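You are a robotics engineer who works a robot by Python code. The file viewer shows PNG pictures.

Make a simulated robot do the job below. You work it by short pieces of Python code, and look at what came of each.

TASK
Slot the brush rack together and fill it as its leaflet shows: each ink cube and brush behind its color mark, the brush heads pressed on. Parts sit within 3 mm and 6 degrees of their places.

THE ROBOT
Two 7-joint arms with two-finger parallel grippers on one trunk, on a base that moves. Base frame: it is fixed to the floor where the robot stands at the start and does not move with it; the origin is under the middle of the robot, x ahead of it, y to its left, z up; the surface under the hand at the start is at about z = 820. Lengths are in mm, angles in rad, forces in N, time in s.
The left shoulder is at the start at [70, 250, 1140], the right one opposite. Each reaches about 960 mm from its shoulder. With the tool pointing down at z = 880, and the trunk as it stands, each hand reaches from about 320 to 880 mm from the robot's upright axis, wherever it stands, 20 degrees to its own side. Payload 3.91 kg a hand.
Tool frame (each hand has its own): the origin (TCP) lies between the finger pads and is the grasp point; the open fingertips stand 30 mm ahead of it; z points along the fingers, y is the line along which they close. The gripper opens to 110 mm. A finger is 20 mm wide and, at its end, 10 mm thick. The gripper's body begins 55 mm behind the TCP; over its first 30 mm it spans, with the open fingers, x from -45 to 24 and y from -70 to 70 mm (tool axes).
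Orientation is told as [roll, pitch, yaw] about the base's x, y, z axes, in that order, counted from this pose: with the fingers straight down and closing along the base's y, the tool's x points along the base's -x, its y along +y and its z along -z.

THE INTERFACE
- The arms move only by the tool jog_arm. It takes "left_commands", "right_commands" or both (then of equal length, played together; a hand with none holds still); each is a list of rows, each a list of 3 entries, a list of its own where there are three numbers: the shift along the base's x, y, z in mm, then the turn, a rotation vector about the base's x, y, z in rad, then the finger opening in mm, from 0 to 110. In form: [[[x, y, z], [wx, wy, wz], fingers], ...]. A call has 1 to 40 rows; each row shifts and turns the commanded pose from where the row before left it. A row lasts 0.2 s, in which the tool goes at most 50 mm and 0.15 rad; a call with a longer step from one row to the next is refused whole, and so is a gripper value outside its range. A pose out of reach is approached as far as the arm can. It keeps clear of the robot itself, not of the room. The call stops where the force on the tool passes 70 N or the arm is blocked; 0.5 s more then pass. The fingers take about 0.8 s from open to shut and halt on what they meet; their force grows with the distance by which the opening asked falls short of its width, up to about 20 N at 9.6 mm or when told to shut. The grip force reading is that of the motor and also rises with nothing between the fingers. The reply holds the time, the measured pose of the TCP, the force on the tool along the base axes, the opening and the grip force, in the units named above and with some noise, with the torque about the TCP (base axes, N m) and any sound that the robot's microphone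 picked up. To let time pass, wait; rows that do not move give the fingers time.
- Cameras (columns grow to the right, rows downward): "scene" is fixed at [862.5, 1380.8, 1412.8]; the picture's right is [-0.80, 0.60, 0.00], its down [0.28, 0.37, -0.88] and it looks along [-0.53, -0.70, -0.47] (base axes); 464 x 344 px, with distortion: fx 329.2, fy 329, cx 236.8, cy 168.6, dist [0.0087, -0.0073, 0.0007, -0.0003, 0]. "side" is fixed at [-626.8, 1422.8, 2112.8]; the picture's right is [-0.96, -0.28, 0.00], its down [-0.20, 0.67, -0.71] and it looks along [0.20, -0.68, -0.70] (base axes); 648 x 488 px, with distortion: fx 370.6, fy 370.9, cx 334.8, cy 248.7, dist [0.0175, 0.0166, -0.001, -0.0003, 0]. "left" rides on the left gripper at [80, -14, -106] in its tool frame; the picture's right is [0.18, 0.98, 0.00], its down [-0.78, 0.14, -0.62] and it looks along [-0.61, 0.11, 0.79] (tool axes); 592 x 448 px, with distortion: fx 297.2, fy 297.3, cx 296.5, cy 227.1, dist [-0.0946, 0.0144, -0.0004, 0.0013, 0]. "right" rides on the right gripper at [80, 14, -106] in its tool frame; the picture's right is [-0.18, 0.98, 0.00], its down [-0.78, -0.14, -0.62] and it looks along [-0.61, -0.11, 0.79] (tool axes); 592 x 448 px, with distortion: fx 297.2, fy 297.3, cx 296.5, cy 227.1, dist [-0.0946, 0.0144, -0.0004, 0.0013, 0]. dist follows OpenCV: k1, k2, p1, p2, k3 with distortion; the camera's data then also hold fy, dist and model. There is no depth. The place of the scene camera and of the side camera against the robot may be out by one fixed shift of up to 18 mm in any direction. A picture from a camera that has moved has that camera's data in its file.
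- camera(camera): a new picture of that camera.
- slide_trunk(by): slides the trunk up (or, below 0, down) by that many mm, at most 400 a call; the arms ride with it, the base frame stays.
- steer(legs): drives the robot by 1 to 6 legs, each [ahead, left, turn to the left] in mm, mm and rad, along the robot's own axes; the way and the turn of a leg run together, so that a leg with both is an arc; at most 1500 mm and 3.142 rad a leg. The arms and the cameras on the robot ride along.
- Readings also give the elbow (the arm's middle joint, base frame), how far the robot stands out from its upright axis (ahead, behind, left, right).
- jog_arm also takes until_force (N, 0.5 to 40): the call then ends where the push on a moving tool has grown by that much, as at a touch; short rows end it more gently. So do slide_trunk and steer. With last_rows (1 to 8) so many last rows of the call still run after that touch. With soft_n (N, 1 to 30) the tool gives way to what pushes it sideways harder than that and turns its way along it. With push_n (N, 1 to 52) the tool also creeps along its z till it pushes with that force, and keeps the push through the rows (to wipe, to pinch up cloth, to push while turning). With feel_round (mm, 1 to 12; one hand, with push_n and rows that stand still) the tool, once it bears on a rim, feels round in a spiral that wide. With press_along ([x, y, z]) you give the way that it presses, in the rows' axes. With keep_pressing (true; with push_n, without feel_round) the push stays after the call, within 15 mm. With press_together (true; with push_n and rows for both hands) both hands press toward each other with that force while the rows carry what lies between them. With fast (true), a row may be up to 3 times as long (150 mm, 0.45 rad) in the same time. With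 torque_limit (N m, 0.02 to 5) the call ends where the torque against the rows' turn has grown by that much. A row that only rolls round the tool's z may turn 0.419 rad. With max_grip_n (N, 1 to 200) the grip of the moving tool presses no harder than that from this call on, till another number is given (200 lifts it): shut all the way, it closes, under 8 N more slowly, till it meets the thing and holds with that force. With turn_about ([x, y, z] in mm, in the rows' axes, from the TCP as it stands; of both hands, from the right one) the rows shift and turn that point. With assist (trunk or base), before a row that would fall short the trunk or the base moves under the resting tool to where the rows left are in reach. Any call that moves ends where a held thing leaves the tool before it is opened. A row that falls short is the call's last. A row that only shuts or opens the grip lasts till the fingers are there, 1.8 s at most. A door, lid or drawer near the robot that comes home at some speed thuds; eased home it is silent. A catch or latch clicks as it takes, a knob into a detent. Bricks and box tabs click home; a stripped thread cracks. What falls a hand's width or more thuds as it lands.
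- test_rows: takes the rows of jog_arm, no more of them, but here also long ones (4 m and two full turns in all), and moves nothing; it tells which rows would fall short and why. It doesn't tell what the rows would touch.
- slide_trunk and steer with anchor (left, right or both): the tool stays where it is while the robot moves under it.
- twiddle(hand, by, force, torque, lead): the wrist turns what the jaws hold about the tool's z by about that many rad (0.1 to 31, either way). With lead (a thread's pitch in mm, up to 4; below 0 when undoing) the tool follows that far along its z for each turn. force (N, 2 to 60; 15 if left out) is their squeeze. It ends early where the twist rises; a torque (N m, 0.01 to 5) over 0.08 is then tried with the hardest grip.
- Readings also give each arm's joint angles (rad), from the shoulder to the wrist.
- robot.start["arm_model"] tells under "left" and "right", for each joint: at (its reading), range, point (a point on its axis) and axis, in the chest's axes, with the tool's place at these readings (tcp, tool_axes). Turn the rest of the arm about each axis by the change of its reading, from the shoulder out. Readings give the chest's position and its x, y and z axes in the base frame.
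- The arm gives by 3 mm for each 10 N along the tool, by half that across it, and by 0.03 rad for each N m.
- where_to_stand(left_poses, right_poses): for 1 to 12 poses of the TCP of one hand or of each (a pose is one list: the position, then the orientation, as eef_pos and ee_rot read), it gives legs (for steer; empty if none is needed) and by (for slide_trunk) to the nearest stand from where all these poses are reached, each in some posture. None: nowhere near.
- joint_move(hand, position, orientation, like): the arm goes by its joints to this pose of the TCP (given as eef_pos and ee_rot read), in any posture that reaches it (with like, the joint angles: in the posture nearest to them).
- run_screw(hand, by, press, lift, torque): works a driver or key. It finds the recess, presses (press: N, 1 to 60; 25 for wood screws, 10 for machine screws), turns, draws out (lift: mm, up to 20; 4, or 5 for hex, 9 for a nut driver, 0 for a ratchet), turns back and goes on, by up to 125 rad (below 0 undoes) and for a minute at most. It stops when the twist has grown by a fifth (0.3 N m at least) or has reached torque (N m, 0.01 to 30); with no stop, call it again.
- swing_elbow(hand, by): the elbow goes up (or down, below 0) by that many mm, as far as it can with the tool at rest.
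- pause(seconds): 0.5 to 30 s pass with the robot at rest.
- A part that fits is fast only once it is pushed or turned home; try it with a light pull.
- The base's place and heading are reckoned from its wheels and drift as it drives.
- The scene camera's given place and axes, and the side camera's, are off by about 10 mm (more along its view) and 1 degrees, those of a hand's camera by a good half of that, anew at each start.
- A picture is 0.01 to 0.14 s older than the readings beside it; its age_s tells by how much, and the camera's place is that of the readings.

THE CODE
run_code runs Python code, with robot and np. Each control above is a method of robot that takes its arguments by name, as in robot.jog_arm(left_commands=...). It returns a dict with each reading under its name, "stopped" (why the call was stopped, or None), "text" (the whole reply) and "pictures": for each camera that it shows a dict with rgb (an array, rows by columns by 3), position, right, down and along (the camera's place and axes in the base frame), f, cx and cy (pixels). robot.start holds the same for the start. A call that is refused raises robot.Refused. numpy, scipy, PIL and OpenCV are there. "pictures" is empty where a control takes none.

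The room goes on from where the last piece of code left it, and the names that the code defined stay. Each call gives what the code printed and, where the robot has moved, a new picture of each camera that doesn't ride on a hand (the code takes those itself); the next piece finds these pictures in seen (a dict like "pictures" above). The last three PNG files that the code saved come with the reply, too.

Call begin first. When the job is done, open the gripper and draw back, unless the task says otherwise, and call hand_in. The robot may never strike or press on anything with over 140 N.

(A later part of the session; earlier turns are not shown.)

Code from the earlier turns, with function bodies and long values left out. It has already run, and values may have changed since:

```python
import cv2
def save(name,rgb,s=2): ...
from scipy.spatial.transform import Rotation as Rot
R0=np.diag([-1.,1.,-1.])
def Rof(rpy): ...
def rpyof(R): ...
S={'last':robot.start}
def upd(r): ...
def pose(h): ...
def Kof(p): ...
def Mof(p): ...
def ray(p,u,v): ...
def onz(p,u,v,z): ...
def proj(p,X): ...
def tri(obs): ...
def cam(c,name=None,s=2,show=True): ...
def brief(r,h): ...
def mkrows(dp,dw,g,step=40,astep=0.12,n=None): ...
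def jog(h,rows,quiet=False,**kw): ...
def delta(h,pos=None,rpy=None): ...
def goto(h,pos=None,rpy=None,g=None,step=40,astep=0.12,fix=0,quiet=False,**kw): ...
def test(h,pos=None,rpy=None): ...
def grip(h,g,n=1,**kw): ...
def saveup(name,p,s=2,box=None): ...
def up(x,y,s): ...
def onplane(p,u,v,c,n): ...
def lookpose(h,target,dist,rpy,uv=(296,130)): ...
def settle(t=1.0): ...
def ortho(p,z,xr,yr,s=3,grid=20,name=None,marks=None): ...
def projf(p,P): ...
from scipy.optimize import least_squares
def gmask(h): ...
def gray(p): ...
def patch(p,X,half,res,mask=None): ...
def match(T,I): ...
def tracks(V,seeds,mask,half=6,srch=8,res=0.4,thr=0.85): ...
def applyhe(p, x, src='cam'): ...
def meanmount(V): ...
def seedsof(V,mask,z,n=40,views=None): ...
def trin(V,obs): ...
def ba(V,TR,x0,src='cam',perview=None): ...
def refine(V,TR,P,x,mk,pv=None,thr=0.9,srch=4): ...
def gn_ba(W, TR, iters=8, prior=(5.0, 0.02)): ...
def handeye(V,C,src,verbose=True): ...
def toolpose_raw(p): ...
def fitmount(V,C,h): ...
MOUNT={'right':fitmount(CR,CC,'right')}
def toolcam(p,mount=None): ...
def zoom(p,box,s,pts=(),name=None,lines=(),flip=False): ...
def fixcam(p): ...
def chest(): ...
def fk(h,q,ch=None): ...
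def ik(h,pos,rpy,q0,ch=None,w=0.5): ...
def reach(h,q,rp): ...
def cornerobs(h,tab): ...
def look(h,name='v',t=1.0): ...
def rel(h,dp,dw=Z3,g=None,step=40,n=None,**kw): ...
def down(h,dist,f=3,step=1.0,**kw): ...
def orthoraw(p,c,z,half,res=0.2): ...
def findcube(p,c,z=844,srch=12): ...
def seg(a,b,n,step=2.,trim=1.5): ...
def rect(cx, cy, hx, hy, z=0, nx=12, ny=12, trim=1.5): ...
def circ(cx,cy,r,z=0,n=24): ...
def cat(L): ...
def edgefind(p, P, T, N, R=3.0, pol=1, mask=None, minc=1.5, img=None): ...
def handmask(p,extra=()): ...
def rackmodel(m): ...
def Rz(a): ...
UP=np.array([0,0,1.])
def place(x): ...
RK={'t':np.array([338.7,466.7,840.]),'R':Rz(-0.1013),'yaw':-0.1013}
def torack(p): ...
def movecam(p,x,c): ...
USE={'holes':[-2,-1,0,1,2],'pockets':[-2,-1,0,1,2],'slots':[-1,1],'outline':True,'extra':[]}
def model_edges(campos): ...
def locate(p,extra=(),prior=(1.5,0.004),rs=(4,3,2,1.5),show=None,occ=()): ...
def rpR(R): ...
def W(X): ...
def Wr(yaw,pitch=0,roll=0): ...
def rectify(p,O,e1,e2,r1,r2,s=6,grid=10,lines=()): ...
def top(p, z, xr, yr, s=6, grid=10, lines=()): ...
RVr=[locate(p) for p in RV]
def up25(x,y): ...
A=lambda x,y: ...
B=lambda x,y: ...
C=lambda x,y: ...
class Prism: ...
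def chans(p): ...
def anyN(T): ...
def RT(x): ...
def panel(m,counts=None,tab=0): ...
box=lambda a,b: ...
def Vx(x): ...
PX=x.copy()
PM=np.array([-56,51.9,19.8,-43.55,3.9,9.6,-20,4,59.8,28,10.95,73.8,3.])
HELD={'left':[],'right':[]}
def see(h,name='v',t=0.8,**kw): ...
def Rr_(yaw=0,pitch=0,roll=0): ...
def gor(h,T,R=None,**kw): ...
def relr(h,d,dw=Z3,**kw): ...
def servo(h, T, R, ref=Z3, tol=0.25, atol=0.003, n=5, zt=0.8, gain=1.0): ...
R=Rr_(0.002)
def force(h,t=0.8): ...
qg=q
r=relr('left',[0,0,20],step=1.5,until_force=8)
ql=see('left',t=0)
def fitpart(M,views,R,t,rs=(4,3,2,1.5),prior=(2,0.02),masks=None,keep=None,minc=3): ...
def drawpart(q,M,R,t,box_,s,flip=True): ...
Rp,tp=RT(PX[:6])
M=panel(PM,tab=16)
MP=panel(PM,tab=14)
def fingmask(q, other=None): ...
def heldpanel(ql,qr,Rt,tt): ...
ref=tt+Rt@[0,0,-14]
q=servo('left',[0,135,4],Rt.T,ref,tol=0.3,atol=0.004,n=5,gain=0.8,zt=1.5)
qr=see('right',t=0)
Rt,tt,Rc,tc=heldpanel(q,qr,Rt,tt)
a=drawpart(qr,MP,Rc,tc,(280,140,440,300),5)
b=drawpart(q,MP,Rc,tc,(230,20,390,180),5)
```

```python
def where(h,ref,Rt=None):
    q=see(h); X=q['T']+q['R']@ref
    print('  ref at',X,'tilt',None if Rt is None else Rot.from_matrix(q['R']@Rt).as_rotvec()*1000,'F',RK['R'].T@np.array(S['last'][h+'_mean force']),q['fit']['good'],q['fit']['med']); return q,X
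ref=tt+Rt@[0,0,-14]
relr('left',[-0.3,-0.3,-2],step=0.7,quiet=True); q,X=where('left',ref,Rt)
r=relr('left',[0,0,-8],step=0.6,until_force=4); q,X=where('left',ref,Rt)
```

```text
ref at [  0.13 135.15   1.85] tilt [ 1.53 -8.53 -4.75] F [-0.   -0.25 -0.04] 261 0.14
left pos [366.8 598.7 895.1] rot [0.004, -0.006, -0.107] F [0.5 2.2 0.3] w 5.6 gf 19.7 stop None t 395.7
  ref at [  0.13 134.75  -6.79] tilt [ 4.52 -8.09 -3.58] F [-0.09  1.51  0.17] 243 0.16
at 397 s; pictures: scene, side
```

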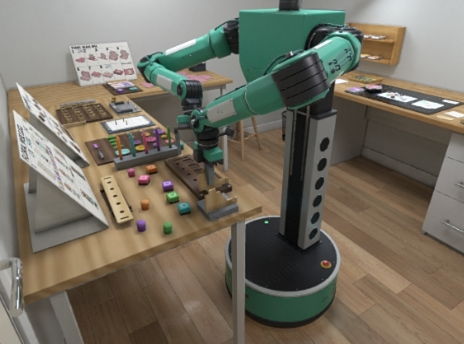

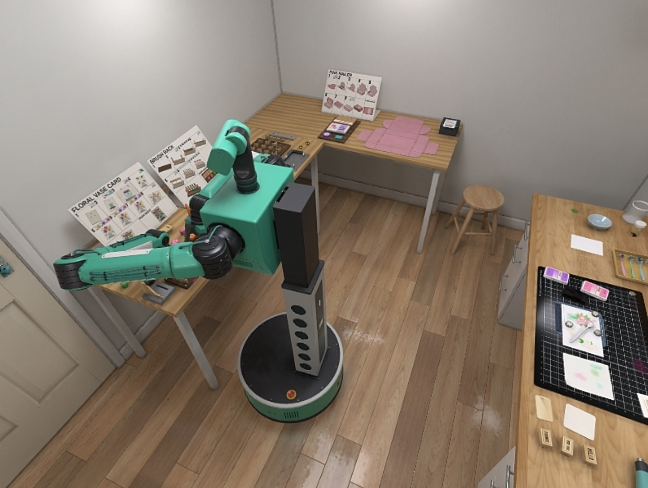

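```python
r=relr('left',[0,0.5,-12],step=0.6,until_force=10); print(r['text']); q,X=where('left',ref,Rt)
qr=see('right',t=0); Rt,tt,Rc,tc=heldpanel(q,qr,Rt,tt); print(tt,tc,Rot.from_matrix(Rc).as_rotvec()*1000)
a=zoom(qr,(280,130,440,290),5,flip=True); save('m',a,1)
```

```text
left pos [367.9 598.7 889.1] rot [0.004, 0.0, -0.106] F [-1.1  1.7  3.8] w 5.6 gf 20.5 stop stopped in row 18 (left hand): the force on the tool changed by as much as was asked; the commanded pose now lies on the row's line, as far along as the tool got t 400.6
time_s: 400.6
left_eef_pos: [367.9, 598.7, 889.1]
left_ee_rot: [0.004, 0.0, -0.106]
left_force: [-1.1, 1.7, 3.8]
left_wrist_torque: [0.03, -0.06, 0.03]
left_gripper_width: 5.6
left_gripper_force: 20.5
left_joint angles: [1.571, 0.461, -2.082, 1.958, 1.358, -1.103, 1.443]
left_elbow: [337.7, 926.9, 1252.5]
right_eef_pos: [325.5, 457.0, 943.5]
right_ee_rot: [-0.001, -0.446, 1.147]
right_force: [-0.1, -0.8, 0.8]
right_wrist_torque: [0.02, -0.04, -0.02]
right_gripper_width: 109.9
right_gripper_force: 0.1
right_joint angles: [1.136, 0.728, -1.567, 2.258, -2.185, 1.143, -2.717]
right_elbow: [251.5, 11.5, 1126.7]
left joints allow a turn about the tool's z of: [4.363, -1.571]
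trunk travel left (down, up): [-693.0, 247.0]
robot x, y, heading: [-100.1, 514.5, -0.003]
stands out: [521.0, 290.0, 491.0, 570.0]
chest position: [-93.7, 513.9, 1262.1]
chest axes: [[1.0, -0.0009, -0.0034], [0.0009, 1.0, 0.0002], [0.0034, -0.0002, 1.0]]
stopped in row 18 (left hand): the force on the tool changed by as much as was asked; the commanded pose now lies on the row's line, as far along as the tool got
  ref at [  0.87 135.11 -13.99] tilt [-0.63 -4.25 -6.  ] F [-0.19 -0.23  2.96] 225 0.15
  part fit [(141, 111), (189, 134)] dx [-0.31  0.28  0.22] dw [6.7  4.   4.41] sd [0.04 0.07 0.05 1.5  1.38 1.24]
[14.51  0.26 49.42] [  0.5  135.39   0.23] [ 6.07 -0.23 -1.6 ]
at 401 s; pictures: scene, side, m.png
```

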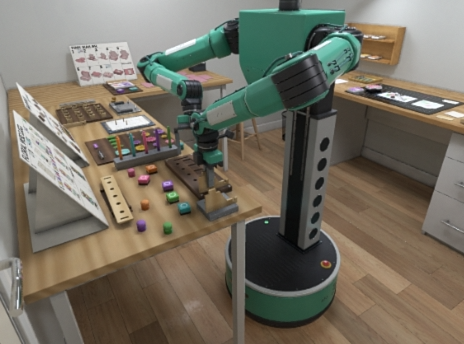

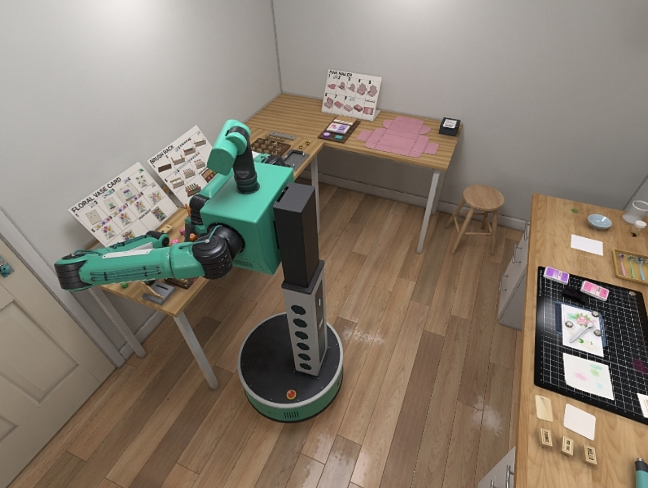

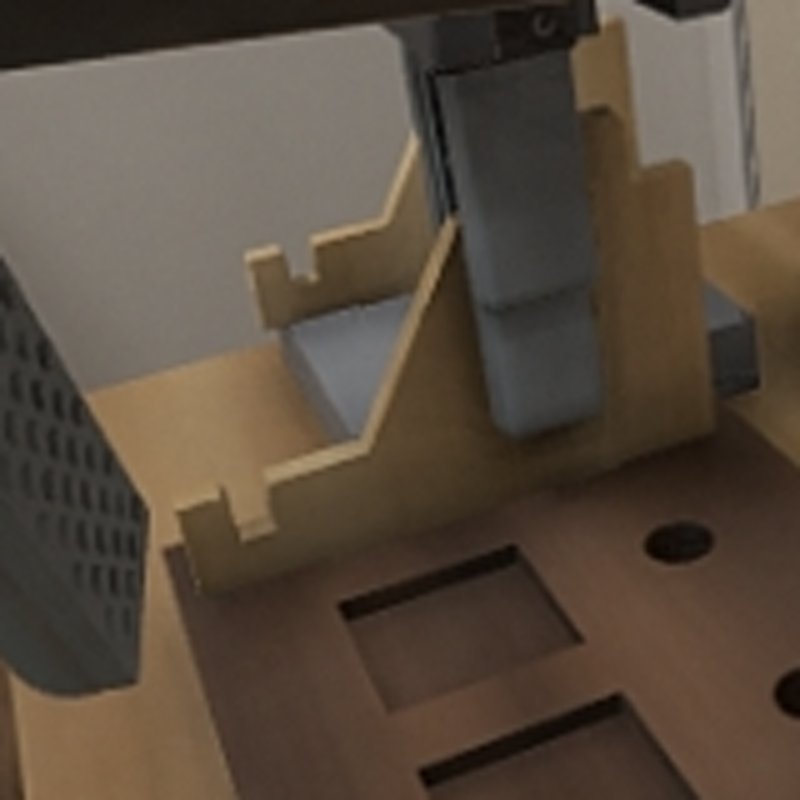

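```python
relr('left',[0,0,0.4],quiet=True); grip('left',12); grip('left',28); HELD['left']=[]
relr('left',[0,0,75],step=10); USE['slots']=[-1]
OCC=[box((-22,240,0),(88,250,76)),box((-58,131,0),(54,139,22)),box((-20,131,0),(54,139,76))]
qr=see('right'); Ra,ta=fitpart(MP,[qr],np.eye(3),np.array([0,135,0.]),rs=(3,2,1.5),prior=(1,1,0.1,0.02,0.002,0.02),masks=[handmask(qr)],keep=[MP.P[:,2]>1]); print(ta)
R=Rr_(0.003)
gor('left',[49.3,245.4,125],R,quiet=True); q=servo('left',[49.3,245.4,120],R,tol=0.6,atol=0.01,n=2,gain=0.8)
r=relr('left',[0,0,-70],step=5,until_force=5)
q=servo('left',[49.3,245.4,50],R,tol=0.6,atol=0.01,n=2,gain=0.8); saveup('v',q,2)
```

```text
left pos [367.7 598.2 887. ] rot [0.001, 0.002, -0.107] F [ 0.8  0.  -0.1] w 11.8 gf 0.0 stop None t 402.5
left pos [368.  598.6 887.3] rot [0.003, 0.002, -0.107] F [-0.1  0.7 -0.2] w 27.6 gf 0.0 stop None t 403.1
left pos [367.1 598.7 963.9] rot [0.003, 0.002, -0.107] F [ 0.  -0.2 -0.4] w 27.6 gf 0.0 stop None t 405.8
  part fit [(195, 163)] dx [0.49 0.33 0.15] dw [-0.63  0.41 -4.41] sd [0.08 0.22 0.08 5.15 1.58 2.91]
[  0.49 135.33   0.15]
  err [ 1.56 -0.77 -6.81] [1.86 3.56 5.24] fit 52 0.11 [0.2  0.17 0.82]
  err [-0.62  0.78 -0.24] [1.47 2.32 6.53] fit 52 0.1 [0.29 0.02 0.52]
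  err [-0.46 -0.22 -0.44] [ 2.24  2.8  -3.05] fit 50 0.11 [-0.37  0.07  0.55]
left pos [412.8 705.6 888.4] rot [-0.004, -0.003, -0.094] F [ 0.1 -0.5  0.7] w 27.6 gf 0.1 stop None t 414.5
  err [-0.36  0.04  1.05] [ 3.4   3.22 -5.03] fit 3 0.01 [ 0.33 -0.    0.2 ]
not trusted
at 415 s; pictures: scene, side, v.png
```

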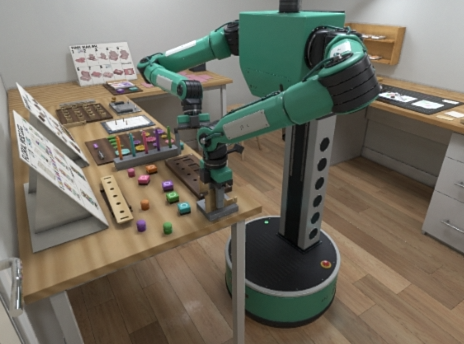

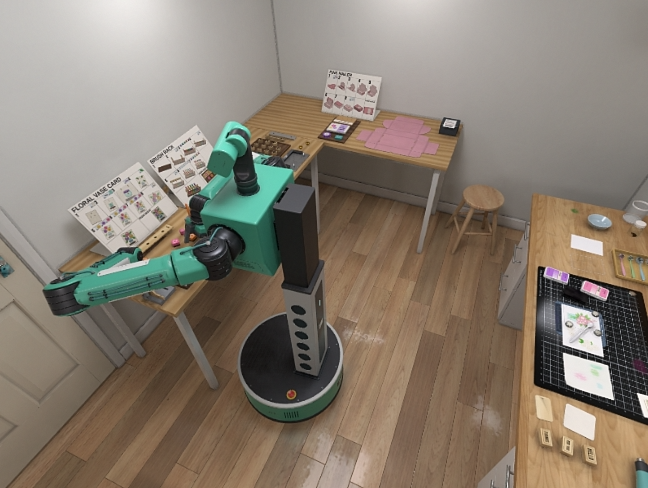

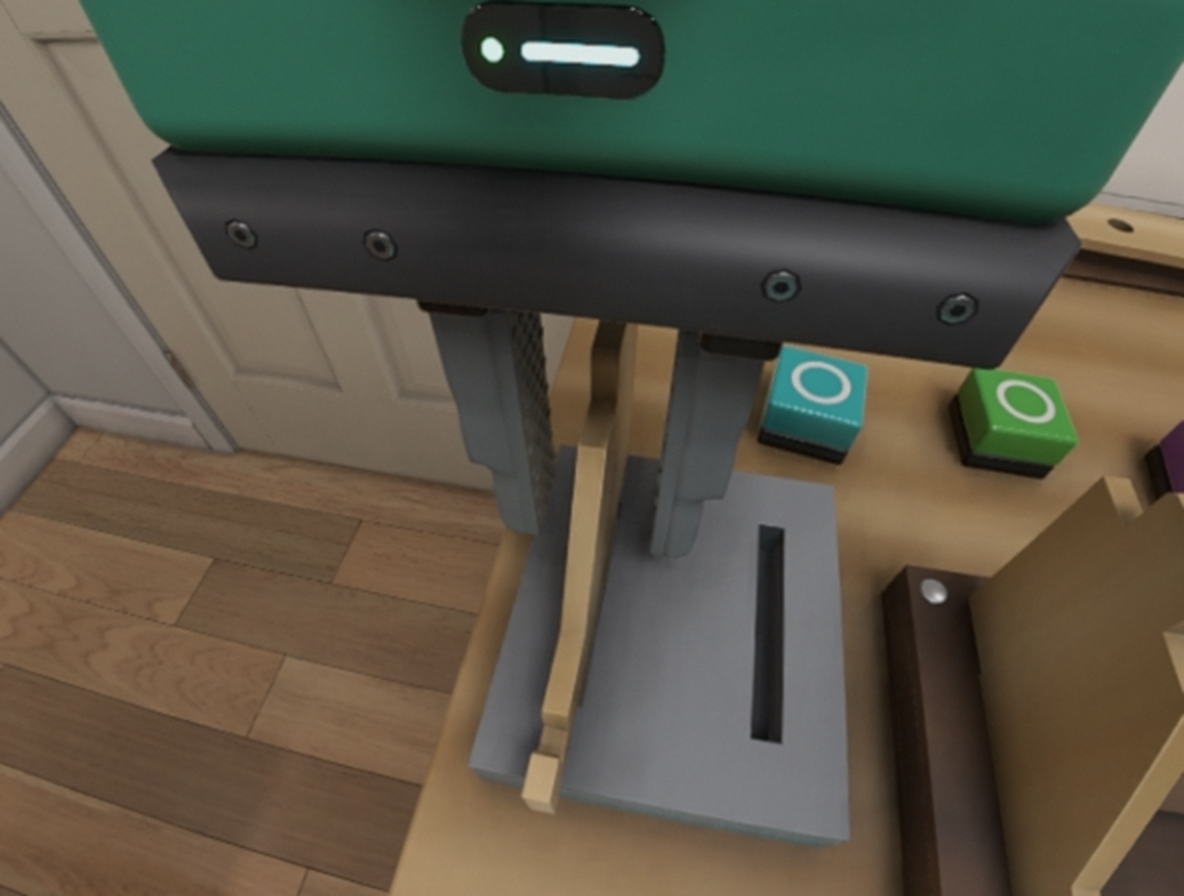

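```python
F0=force('left'); grip('left',0); grip('left',0,2); print(F0,force('left'))
r=relr('left',[0,0,20],step=1.5,until_force=8)
if not r['stopped']:
    HELD['left']=[box((-45,-4,-28),(72,4,72))]
    gor('right',[-25,-80,115],Rr_(1.25,-0.45),quiet=True)
    gor('left',[49,245,170],R,step=20,quiet=True); gor('left',[14,65,170],R,step=25,quiet=True); gor('left',[14,65,85],R,step=20)
    OCC=[box((-58,131,0),(54,139,22)),box((-20,131,0),(54,139,76))]
    ql=see('left'); OCC.append(box((-58,60,15),(54,70,110))); qr=see('right',t=0); OCC.pop(); print(ql['fit'],qr['fit'])
    Rt=np.diag([-1.,1,-1]); tt=np.array([14,0,49.5])
    for i in range(2): Rt,tt,Rc,tc=heldpanel(ql,qr,Rt,tt)
    print(tt,tc,Rot.from_matrix(Rc).as_rotvec()*1000)
    c=projf(qr,tc)[0]
    a=drawpart(qr,MP,Rc,tc,(c[0]-80,c[1]-60,c[0]+80,c[1]+100),5); b=drawpart(ql,MP,Rc,tc,(230,20,390,180),5); save('m',np.hstack([a,b]),1)
```

```text
left pos [412.5 705.2 889.3] rot [0.002, -0.003, -0.092] F [-0.3 -0.1  0.7] w 5.7 gf 20.3 stop None t 416.7
left pos [412.5 705.2 889.3] rot [0.002, -0.005, -0.092] F [-0.1 -0.3  0. ] w 5.7 gf 19.8 stop None t 417.2
[-0.22  0.03  0.28] [0.08 0.12 0.11]
left pos [414.4 704.5 909.7] rot [0.002, -0.003, -0.092] F [-0.3 -0.1 -0.6] w 5.7 gf 20.2 stop None t 421.3
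left pos [359.4 532.  925. ] rot [0.005, -0.001, -0.093] F [-0.2  0.4  0.3] w 5.7 gf 20.0 stop None t 428.1
{'n': 349, 'good': 337, 'med': 0.12, 'dx': array([ 0.26, -0.47,  1.14]), 'dw': array([ 0.55, -1.1 ,  0.64]), 'sd': array([0.11, 0.07, 0.07])} {'n': 350, 'good': 346, 'med': 0.1, 'dx': array([-0.28, -0.18,  0.42]), 'dw': array([ 0.08, -0.71,  1.43]), 'sd': array([0.12, 0.07, 0.13])}
  part fit [(131, 115), (201, 163)] dx [-0.24 -0.04  0.6 ] dw [-2.12  8.56  2.63] sd [0.04 0.04 0.05 0.92 1.3  0.98]
  part fit [(131, 115), (199, 162)] dx [-0. -0.  0.] dw [-0.06  0.07  0.04] sd [0.04 0.04 0.05 0.92 1.31 0.98]
[14.24 -0.04 48.9 ] [-0.41 66.32 37.74] [ 3.33  7.05 11.72]
at 429 s; pictures: scene, side, m.png
```

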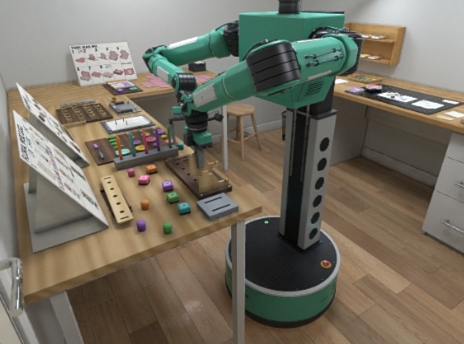

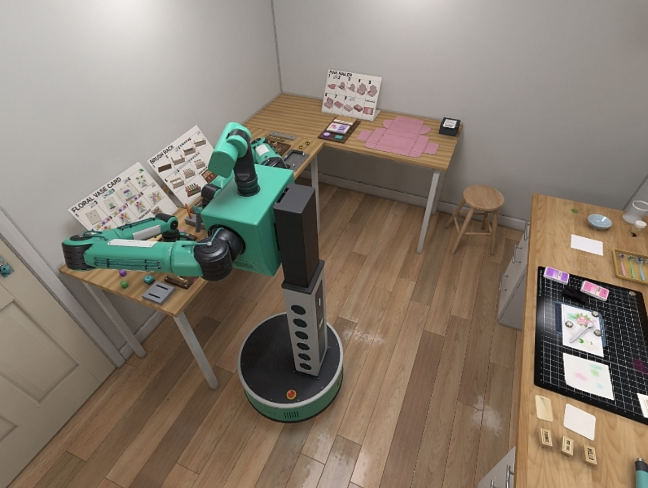

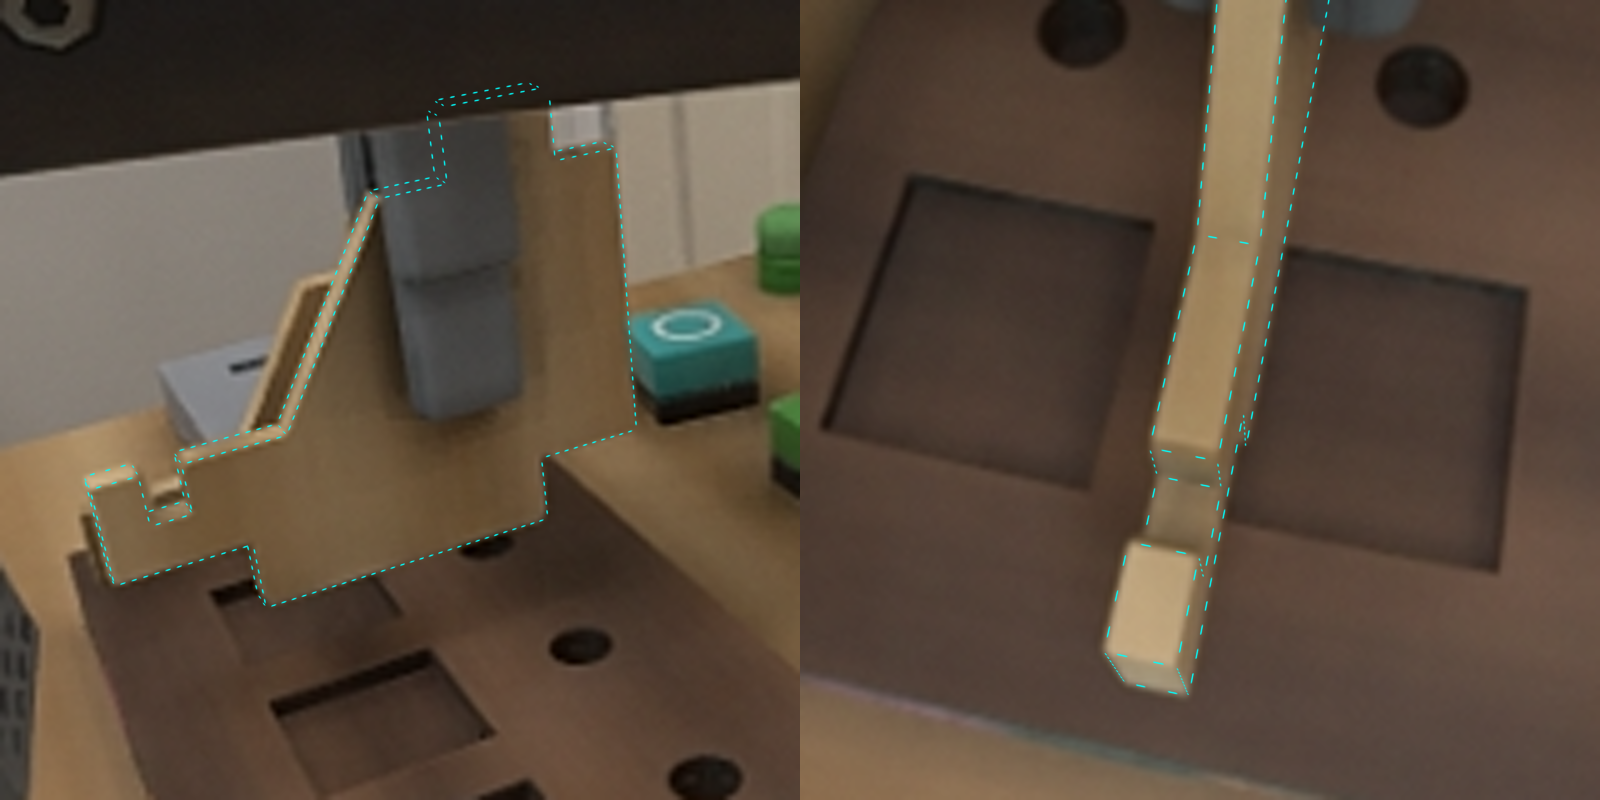

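```python
gor('right',[-25,-100,220],Rr_(0.8,-0.2),quiet=True); goto('right',[330,20,1120],[0,0,0],quiet=True)
ref=tt+Rt@[0,0,-14]
if reach('left',W([14,-135,49]),rpyof(RK['R']@Rt.T)):
    gor('left',[14,-135,90],Rt.T,step=25); relr('left',[0,0,-14],step=4,until_force=4)
    q=servo('left',[0,-135,8],Rt.T,ref,tol=0.4,atol=0.007,n=3,gain=0.8,zt=2)
    relr('left',[0,0,-4],step=1,quiet=True)
    q=servo('left',[0,-135,3.5],Rt.T,ref,tol=0.25,atol=0.015,n=4,gain=0.8,zt=1.5); saveup('v',q,2)
    print(S['last']['left_joint angles'])
```

```text
left pos [339.  330.4 929.5] rot [-0.006, -0.004, -0.1] F [-0.5 -0.4 -0.4] w 5.7 gf 19.9 stop None t 435.0
left pos [338.2 330.3 915.2] rot [-0.006, -0.004, -0.1] F [ 0.   0.  -1.2] w 5.7 gf 19.9 stop None t 436.1
  err [ 0.08  0.89 -5.35] [ 7.72 -0.66 -3.23] fit 304 0.15 [0.28 0.22 1.06]
  err [-0.25  0.28 -1.45] [ 0.02  2.3  -3.28] fit 301 0.14 [0.03 0.24 1.  ]
  err [-0.43  0.07 -2.54] [-0.75  1.93 -3.48] fit 296 0.15 [0.47 0.2  0.85]
  err [0.08 0.19 0.14] [-0.55  3.79 -3.05] fit 307 0.16 [-0.    0.17  0.7 ]
[1.524, -0.169, -1.941, 1.525, 1.525, -1.21, 1.614]
at 442 s; pictures: scene, side, v.png
```

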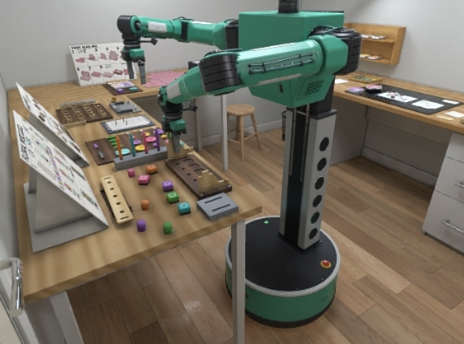

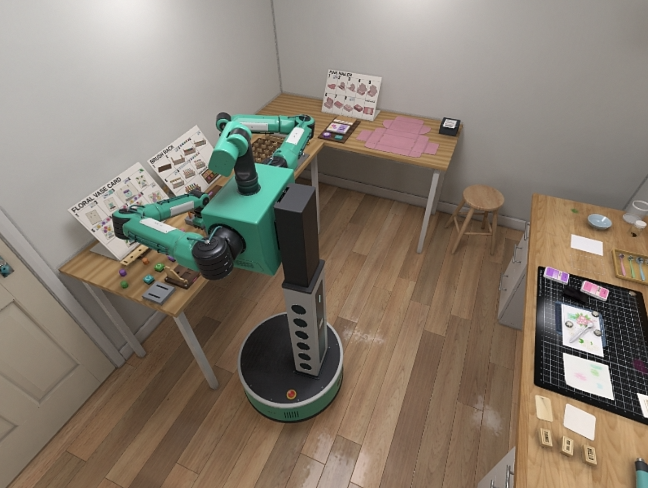

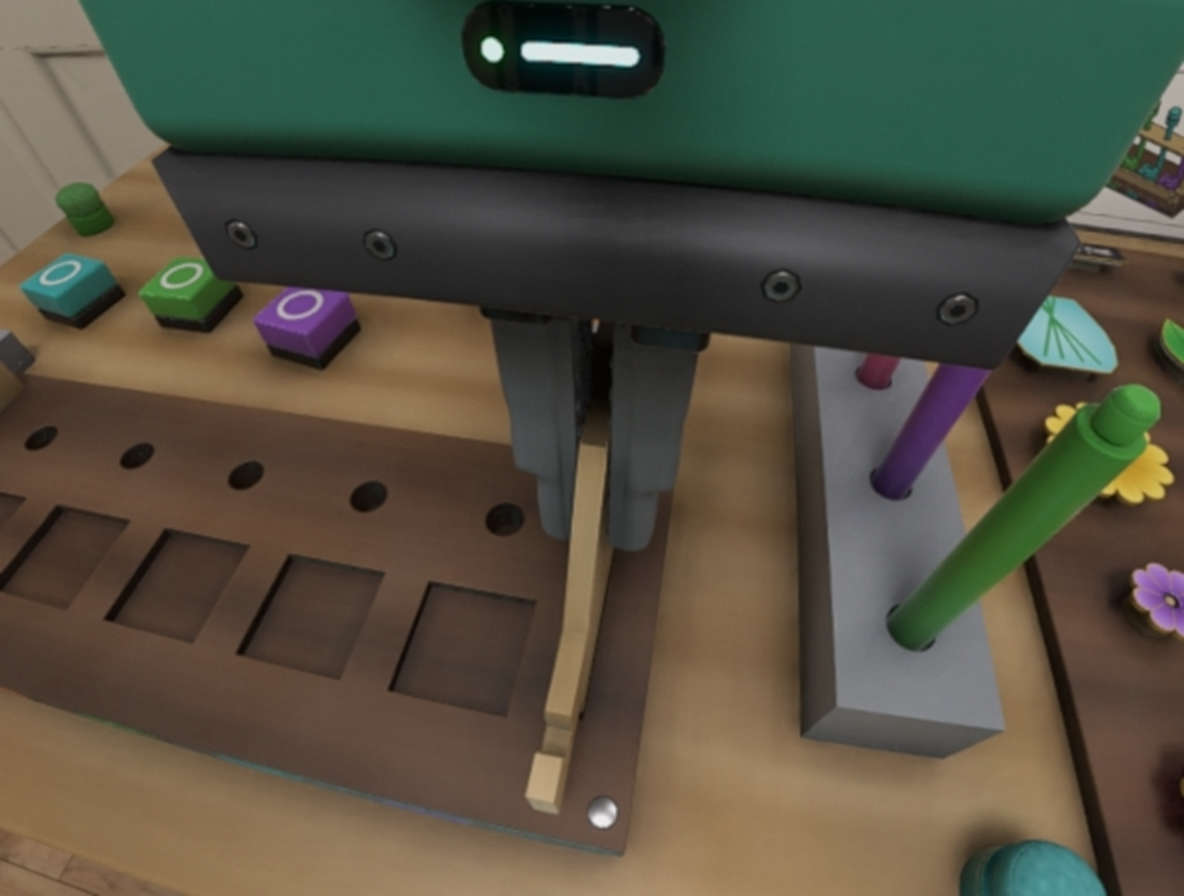

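```python
r=relr('left',[0,0,-10],step=0.6,until_force=4); q,X=where('left',ref,Rt)
if X[2]<-4:
    r=relr('left',[0,0,-12],step=0.6,until_force=10); q,X=where('left',ref,Rt)
saveup('v',q,2)
```

```text
left pos [338.1 331.1 895.7] rot [0.003, -0.008, -0.099] F [-0.4  0.   0.2] w 5.7 gf 19.6 stop None t 445.5
  ref at [  -0.35 -135.17   -6.25] tilt [-0.6  -3.01  2.84] F [ 0.08 -0.12 -0.61] 284 0.16
left pos [340.6 329.8 888.1] rot [0.005, -0.006, -0.1] F [0.1 1.1 0.7] w 5.7 gf 20.4 stop stopped in row 20 (left hand): the force on the tool changed by as much as was asked; the commanded pose now lies on the row's line, as far along as the tool got t 450.8
  ref at [  -0.15 -135.33  -13.58] tilt [-0.36 -3.33  2.69] F [0.04 0.72 0.25] 281 0.17
at 452 s; pictures: scene, side, v.png
```

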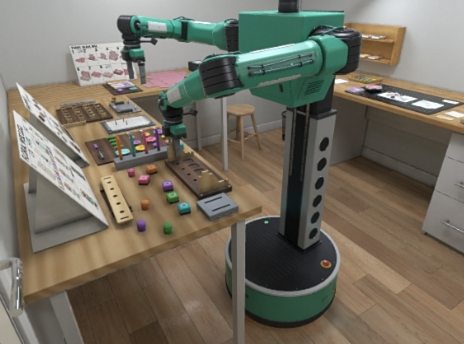

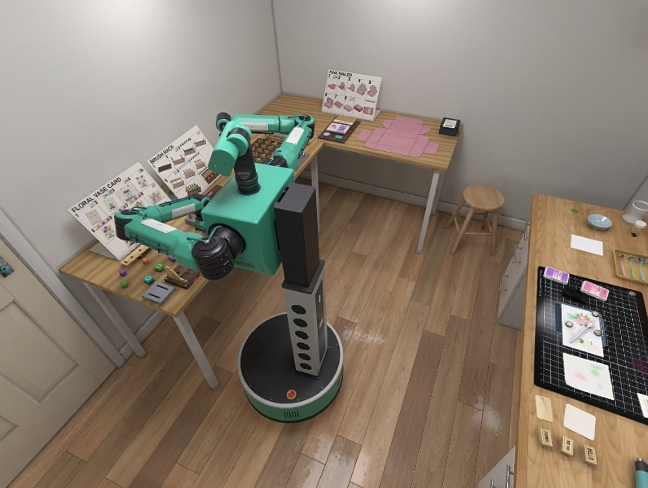

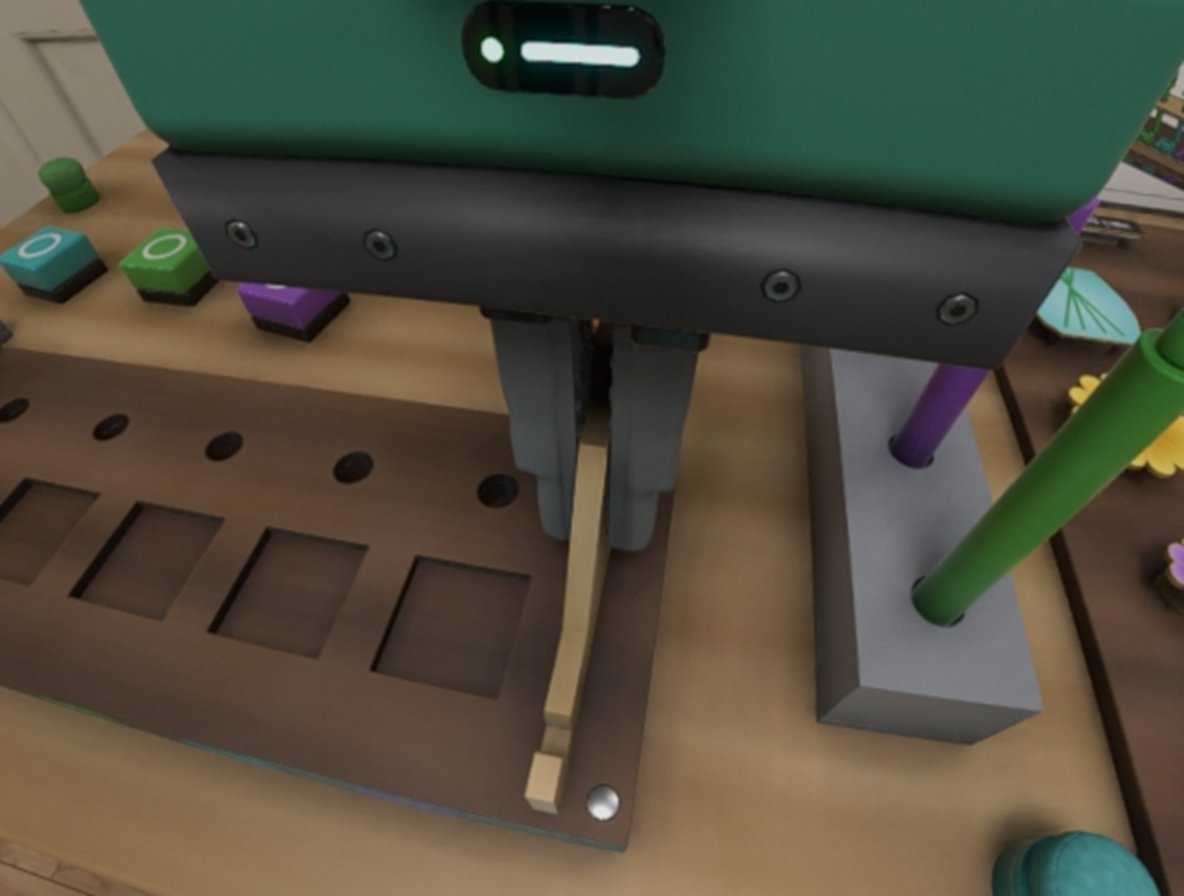

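```python
grip('left',12); grip('left',26); HELD['left']=[]; relr('left',[0,0,75],step=10); USE['slots']=[]
OCC=[box((-58,s*135-4,0),(54,s*135+4,22)) for s in(-1,1)]+[[[x,s*135+y,z] for x,z in((-21,0),(-21,21),(4,61),(16,76),(40,76),(53,61),(53,0)) for y in(-4,4)] for s in(-1,1)]
gor('left',[14,-100,250],quiet=True); goto('left',[330,880,1120],[0,0,0],quiet=True)
def white(p):
    if 'wh' not in p: p['wh']=np.ascontiguousarray(p['rgb'].min(2)).astype(np.float32)
    return p['wh']
def ringpts(c,ri,ro):
    P,T=cat([circ(0,0,ri,n=32),circ(0,0,ro,n=32)]); return P+c,T,np.r_[np.ones(32),-np.ones(32)]
def fitring(views,c,rad=None,zsd=5):
    x=np.r_[c,rad if rad is not None else (8.,10.5)]; z0=c[2]
    for Rr in(2,1.5,1.5):
        P,T,pol=ringpts(x[:3],*x[3:]); E=[edgefind(q,P,T,np.cross(T,UP),Rr,pol,None,4,[white(q)]) for q in views]
        def f(x):
            P=ringpts(x[:3],*x[3:])[0]
            r=np.concatenate([((projf(q,P)-e[0])*e[1]).sum(1)[e[2]] for q,e in zip(views,E)])
            return np.r_[r,(x[2]-z0)/zsd*0.3,[] if rad is None else [(x[3]+x[4]-sum(rad))*100]]
        s=least_squares(f,x,loss='soft_l1',f_scale=0.3); x=s.x
    return x,round(float(np.median(abs(s.fun))),2),len(s.fun)
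CUBE={}
for n,w,vs in (('purple',(460,478),(0,2,3,4,5,7)),('pink',(508,388),(0,1,2,3,4,6,7)),('orange',(450,334),(0,1,4,6)),('green',(481,557),(2,4,7)),('teal',(484,630),(1,2,3,4))):
    c=RK['R'].T@(np.r_[w,845]-RK['t']); c2,th,sc_=findcube(RVr[vs[0]],c,5)
    x,m,k=fitring([RVr[i] for i in vs],np.r_[c2,5]); CUBE[n]=(x[:3],th); print(n,x,m,k,th)
R=Rr_(-np.pi/2)
gor('right',[60,-100,230],R,g=52,quiet=True); gor('right',[40,0,190],R); q=see('right'); print(q['fit']); saveup('v',q,2)
```

```text
left pos [339.5 330.1 888.7] rot [0.003, -0.006, -0.099] F [-0.2 -0.1 -0.1] w 11.5 gf 0.0 stop None t 452.3
left pos [339.7 329.8 888.7] rot [0.005, -0.006, -0.099] F [-0.3 -0.1  0. ] w 25.7 gf 0.0 stop None t 452.9
left pos [339.  330.9 963.9] rot [0.003, -0.006, -0.099] F [-0.7 -0.4 -0.2] w 25.7 gf 0.0 stop None t 454.9
purple [119.89  25.65   4.24   7.84  10.5 ] 0.11 385 -0.16504107
pink [174.38 -59.25   4.15   7.77  10.52] 0.11 449 -0.61110926
orange [ 124.47 -122.      4.14    7.78   10.57] 0.08 251 0.005440647
green [133.32 102.36   4.04   7.81  10.49] 0.08 185 -0.021025922
teal [126.93 178.06   4.7    7.79  10.49] 0.07 257 -0.16143101
right pos [ 378.4  461.3 1027.3] rot [0.0, 0.0, -1.678] F [ 0.4  1.  -0.5] w 52.6 gf 0.1 stop None t 464.5
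{'n': 315, 'good': 300, 'med': 0.11, 'dx': array([-0.09, -0.47,  2.48]), 'dw': array([-0.65,  1.96,  2.16]), 'sd': array([0.42, 0.3 , 0.23])}
at 465 s; pictures: scene, side, v.png
```

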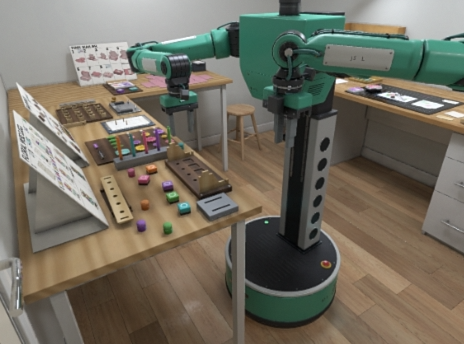

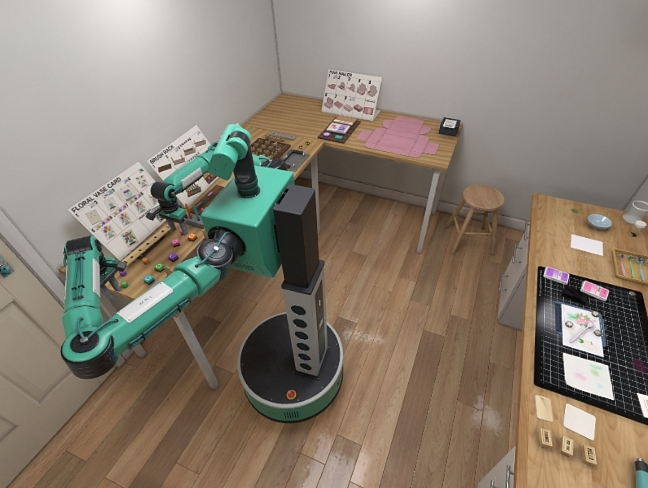

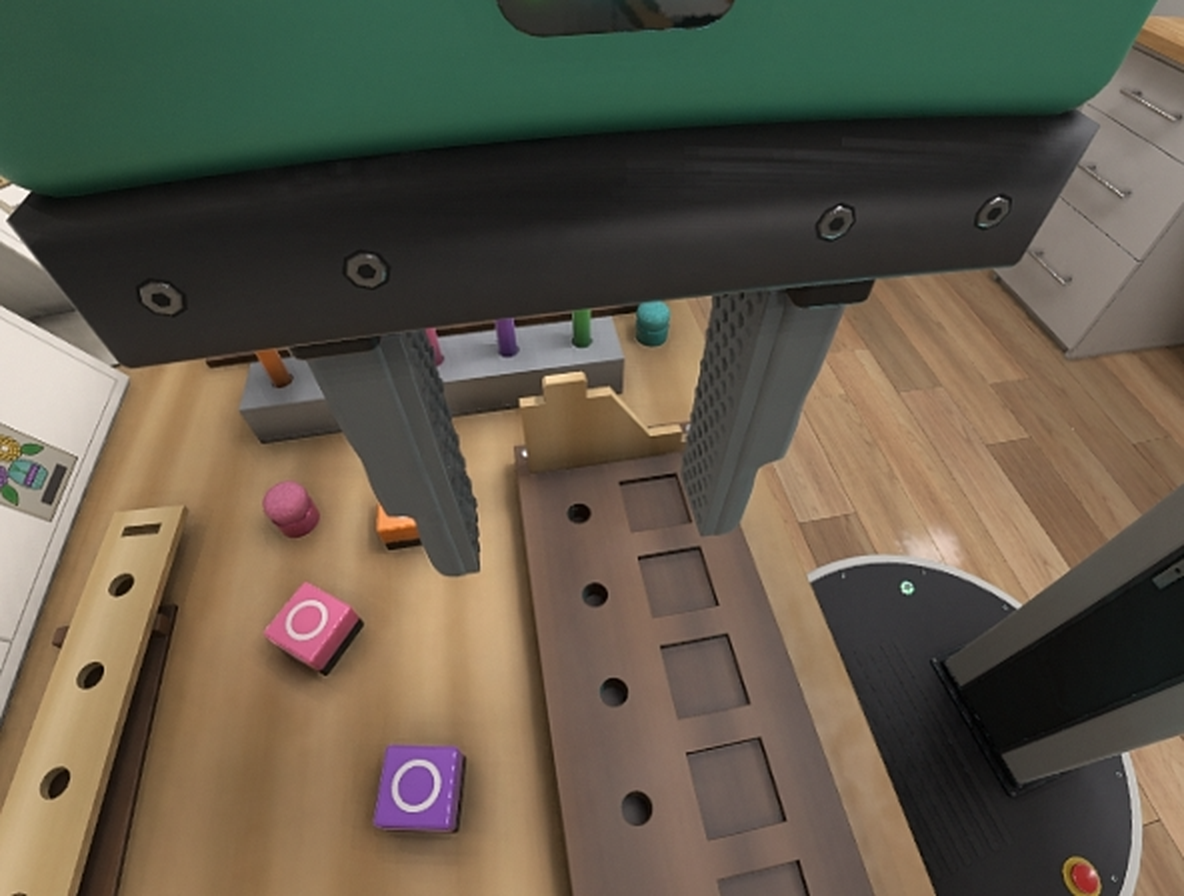

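```python
RAD=(7.8,10.5)
def upcam(q):
    # the camera in a frame at the TCP with x ahead, y left, z up when the tool's angles are zero
    c=dict(q); t,M=MOUNT[q['hand']]; c['position']=R0@t; c['right'],c['down'],c['along']=M@R0; return c
def yawnear(th,ref): return th+np.round((ref-th)/(np.pi/2))*np.pi/2
def pickcube(h,n,yref=-np.pi/2):
    c,th=CUBE[n]; R=Rr_(yawnear(th,yref)); T=pose(h)[0]
    gor(h,[c[0],c[1],140],R,g=52,quiet=True); gor(h,[c[0],c[1],55],R,step=25,quiet=True)
    q=see(h); c2,th2,sc_=findcube(q,c,4.1); print(n,c,c2,th,th2,sc_,q['fit']['good'])
    assert sc_>0.9 and np.linalg.norm(c2-c[:2])<5
    R=Rr_(yawnear(th2,yref)); relr(h,np.r_[c2,20]-q['T'],Rot.from_matrix(R@q['R'].T).as_rotvec(),step=6,until_force=6,quiet=True)
    q=see(h); c2,th2,sc_=findcube(q,c,4.1); e=np.r_[c2,20]-q['T']; print('  off',e)
    if abs(e).max()>0.8: relr(h,e*0.9,step=2,quiet=True)
    grip(h,0,max_grip_n=12,quiet=True); grip(h,0,2)
    assert 30<S['last'][h+'_gripper_width']<35
    relr(h,[0,0,30],step=10,quiet=True); HELD[h]=[box((-18,-18,14),(18,18,42))]
    gor(h,[c[0],c[1],135],quiet=True,step=30)
def heldcube(q):
    u=upcam(q); c,th,sc_=findcube(u,[0,0],-16); x,m,k=fitring([u],np.r_[c,-16],RAD,zsd=1.5); print('  in hand',x[:3],round(float(th),4),m,k)
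    return R0@(x[:3]-[0,0,24.1]),R0@Rz(th)
def abovepocket(h,k,yaw=-np.pi/2):
    R=Rr_(yaw); gor(h,[-16,50*k,135],R,quiet=True); gor(h,[-16,50*k,75],R,step=20,quiet=True)
    q=see(h); ref,Rt=heldcube(q); Rg=Rz(yaw)@Rt.T
    e=np.array([-16,50*k,12])-(q['T']+q['R']@ref); relr(h,e,step=5,until_force=5,quiet=True)
    servo(h,[-16,50*k,10],Rg,ref,tol=0.7,atol=0.012,n=2,gain=0.8,zt=3)
    relr(h,[0,0,-6],step=1.5,until_force=4,quiet=True)
    q=servo(h,[-16,50*k,4],Rg,ref,tol=0.35,atol=0.02,n=3,gain=0.8,zt=2)
    return q,ref,Rt
pickcube('right','purple'); q,ref,Rt=abovepocket('right',-2); saveup('v',q,2)
```

```text
purple [119.89  25.65   4.24] [120.04  25.77] -0.16504107 -0.15812019 0.9105851 193
  off [ 0.44 -1.25  0.73]
right pos [462.  480.4 860.3] rot [-0.001, -0.002, -1.833] F [-0.4  0.4  1.8] w 32.3 gf 11.2 stop None t 473.4
  in hand [ -0.17   0.06 -15.4 ] 0.0041 0.04 66
  err [ 0.08 -1.52 -3.  ] [-3.38 -4.87 -7.06] fit 130 0.18 [ 0.08 -1.13  1.06]
  err [ 0.25 -0.47 -0.29] [-4.02 -4.5  -7.8 ] fit 129 0.17 [-0.51 -0.66  0.74]
  err [ 0.77 -0.57 -0.42] [-3.94 -5.71 -7.34] fit 119 0.15 [-0.67 -0.8   0.27]
  err [-0.46  0.14  0.27] [-4.4  -4.25 -7.83] fit 118 0.18 [0.25 0.24 0.6 ]
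  err [ 0.06 -0.3  -0.05] [-4.18 -4.73 -7.96] fit 111 0.19 [0.29 0.24 0.62]
at 487 s; pictures: scene, side, v.png
```

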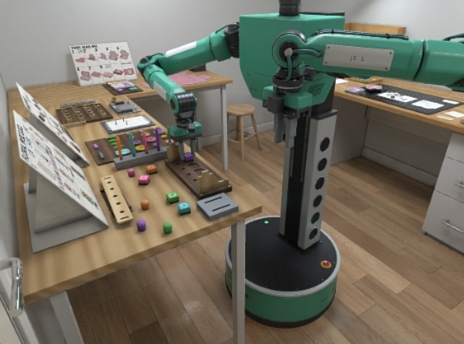

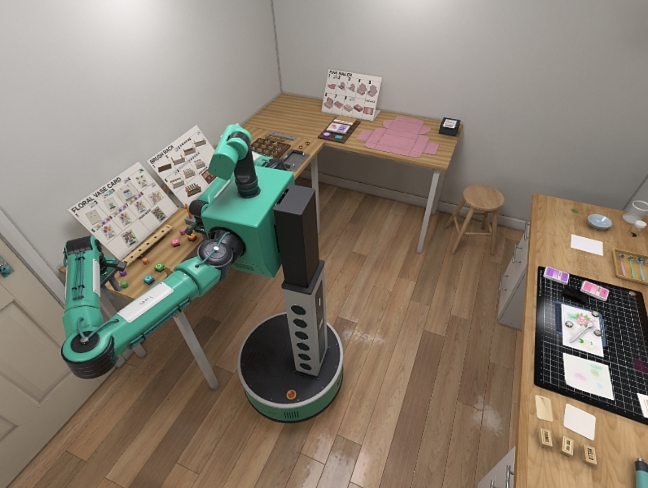

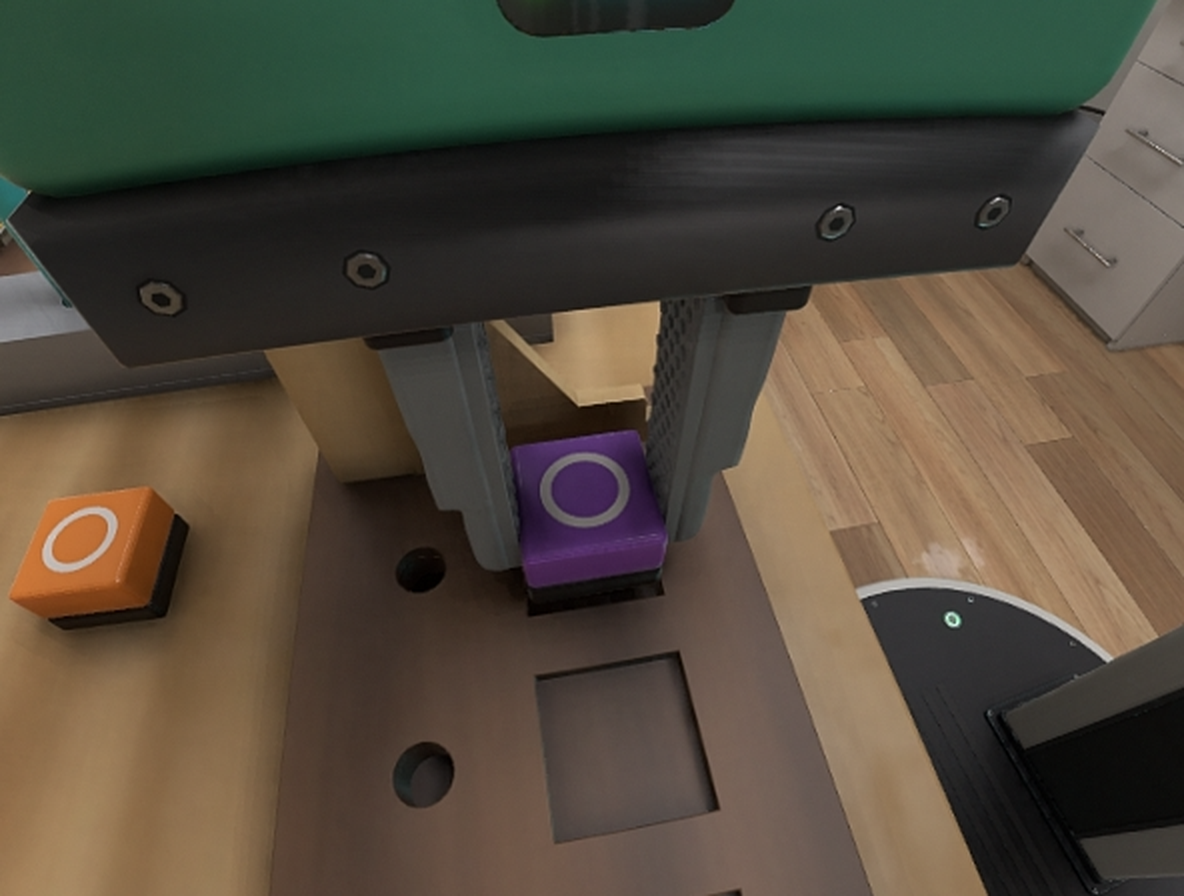

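```python
r=relr('right',[0,0,-14],step=0.7,until_force=4); q,X=where('right',ref,Rt); saveup('v',q,2)
```

```text
right pos [312.5 369.8 875.6] rot [-0.003, 0.002, -1.671] F [-0.7 -0.1 -0.5] w 32.3 gf 11.9 stop stopped in row 13 (right hand): the force on the tool changed by as much as was asked; the commanded pose now lies on the row's line, as far along as the tool got t 490.1
  ref at [ -16.51 -100.17   -3.53] tilt [    0.36     5.8  -1563.2 ] F [-0.46  0.11 -0.12] 110 0.2
at 491 s; pictures: scene, side, v.png
```

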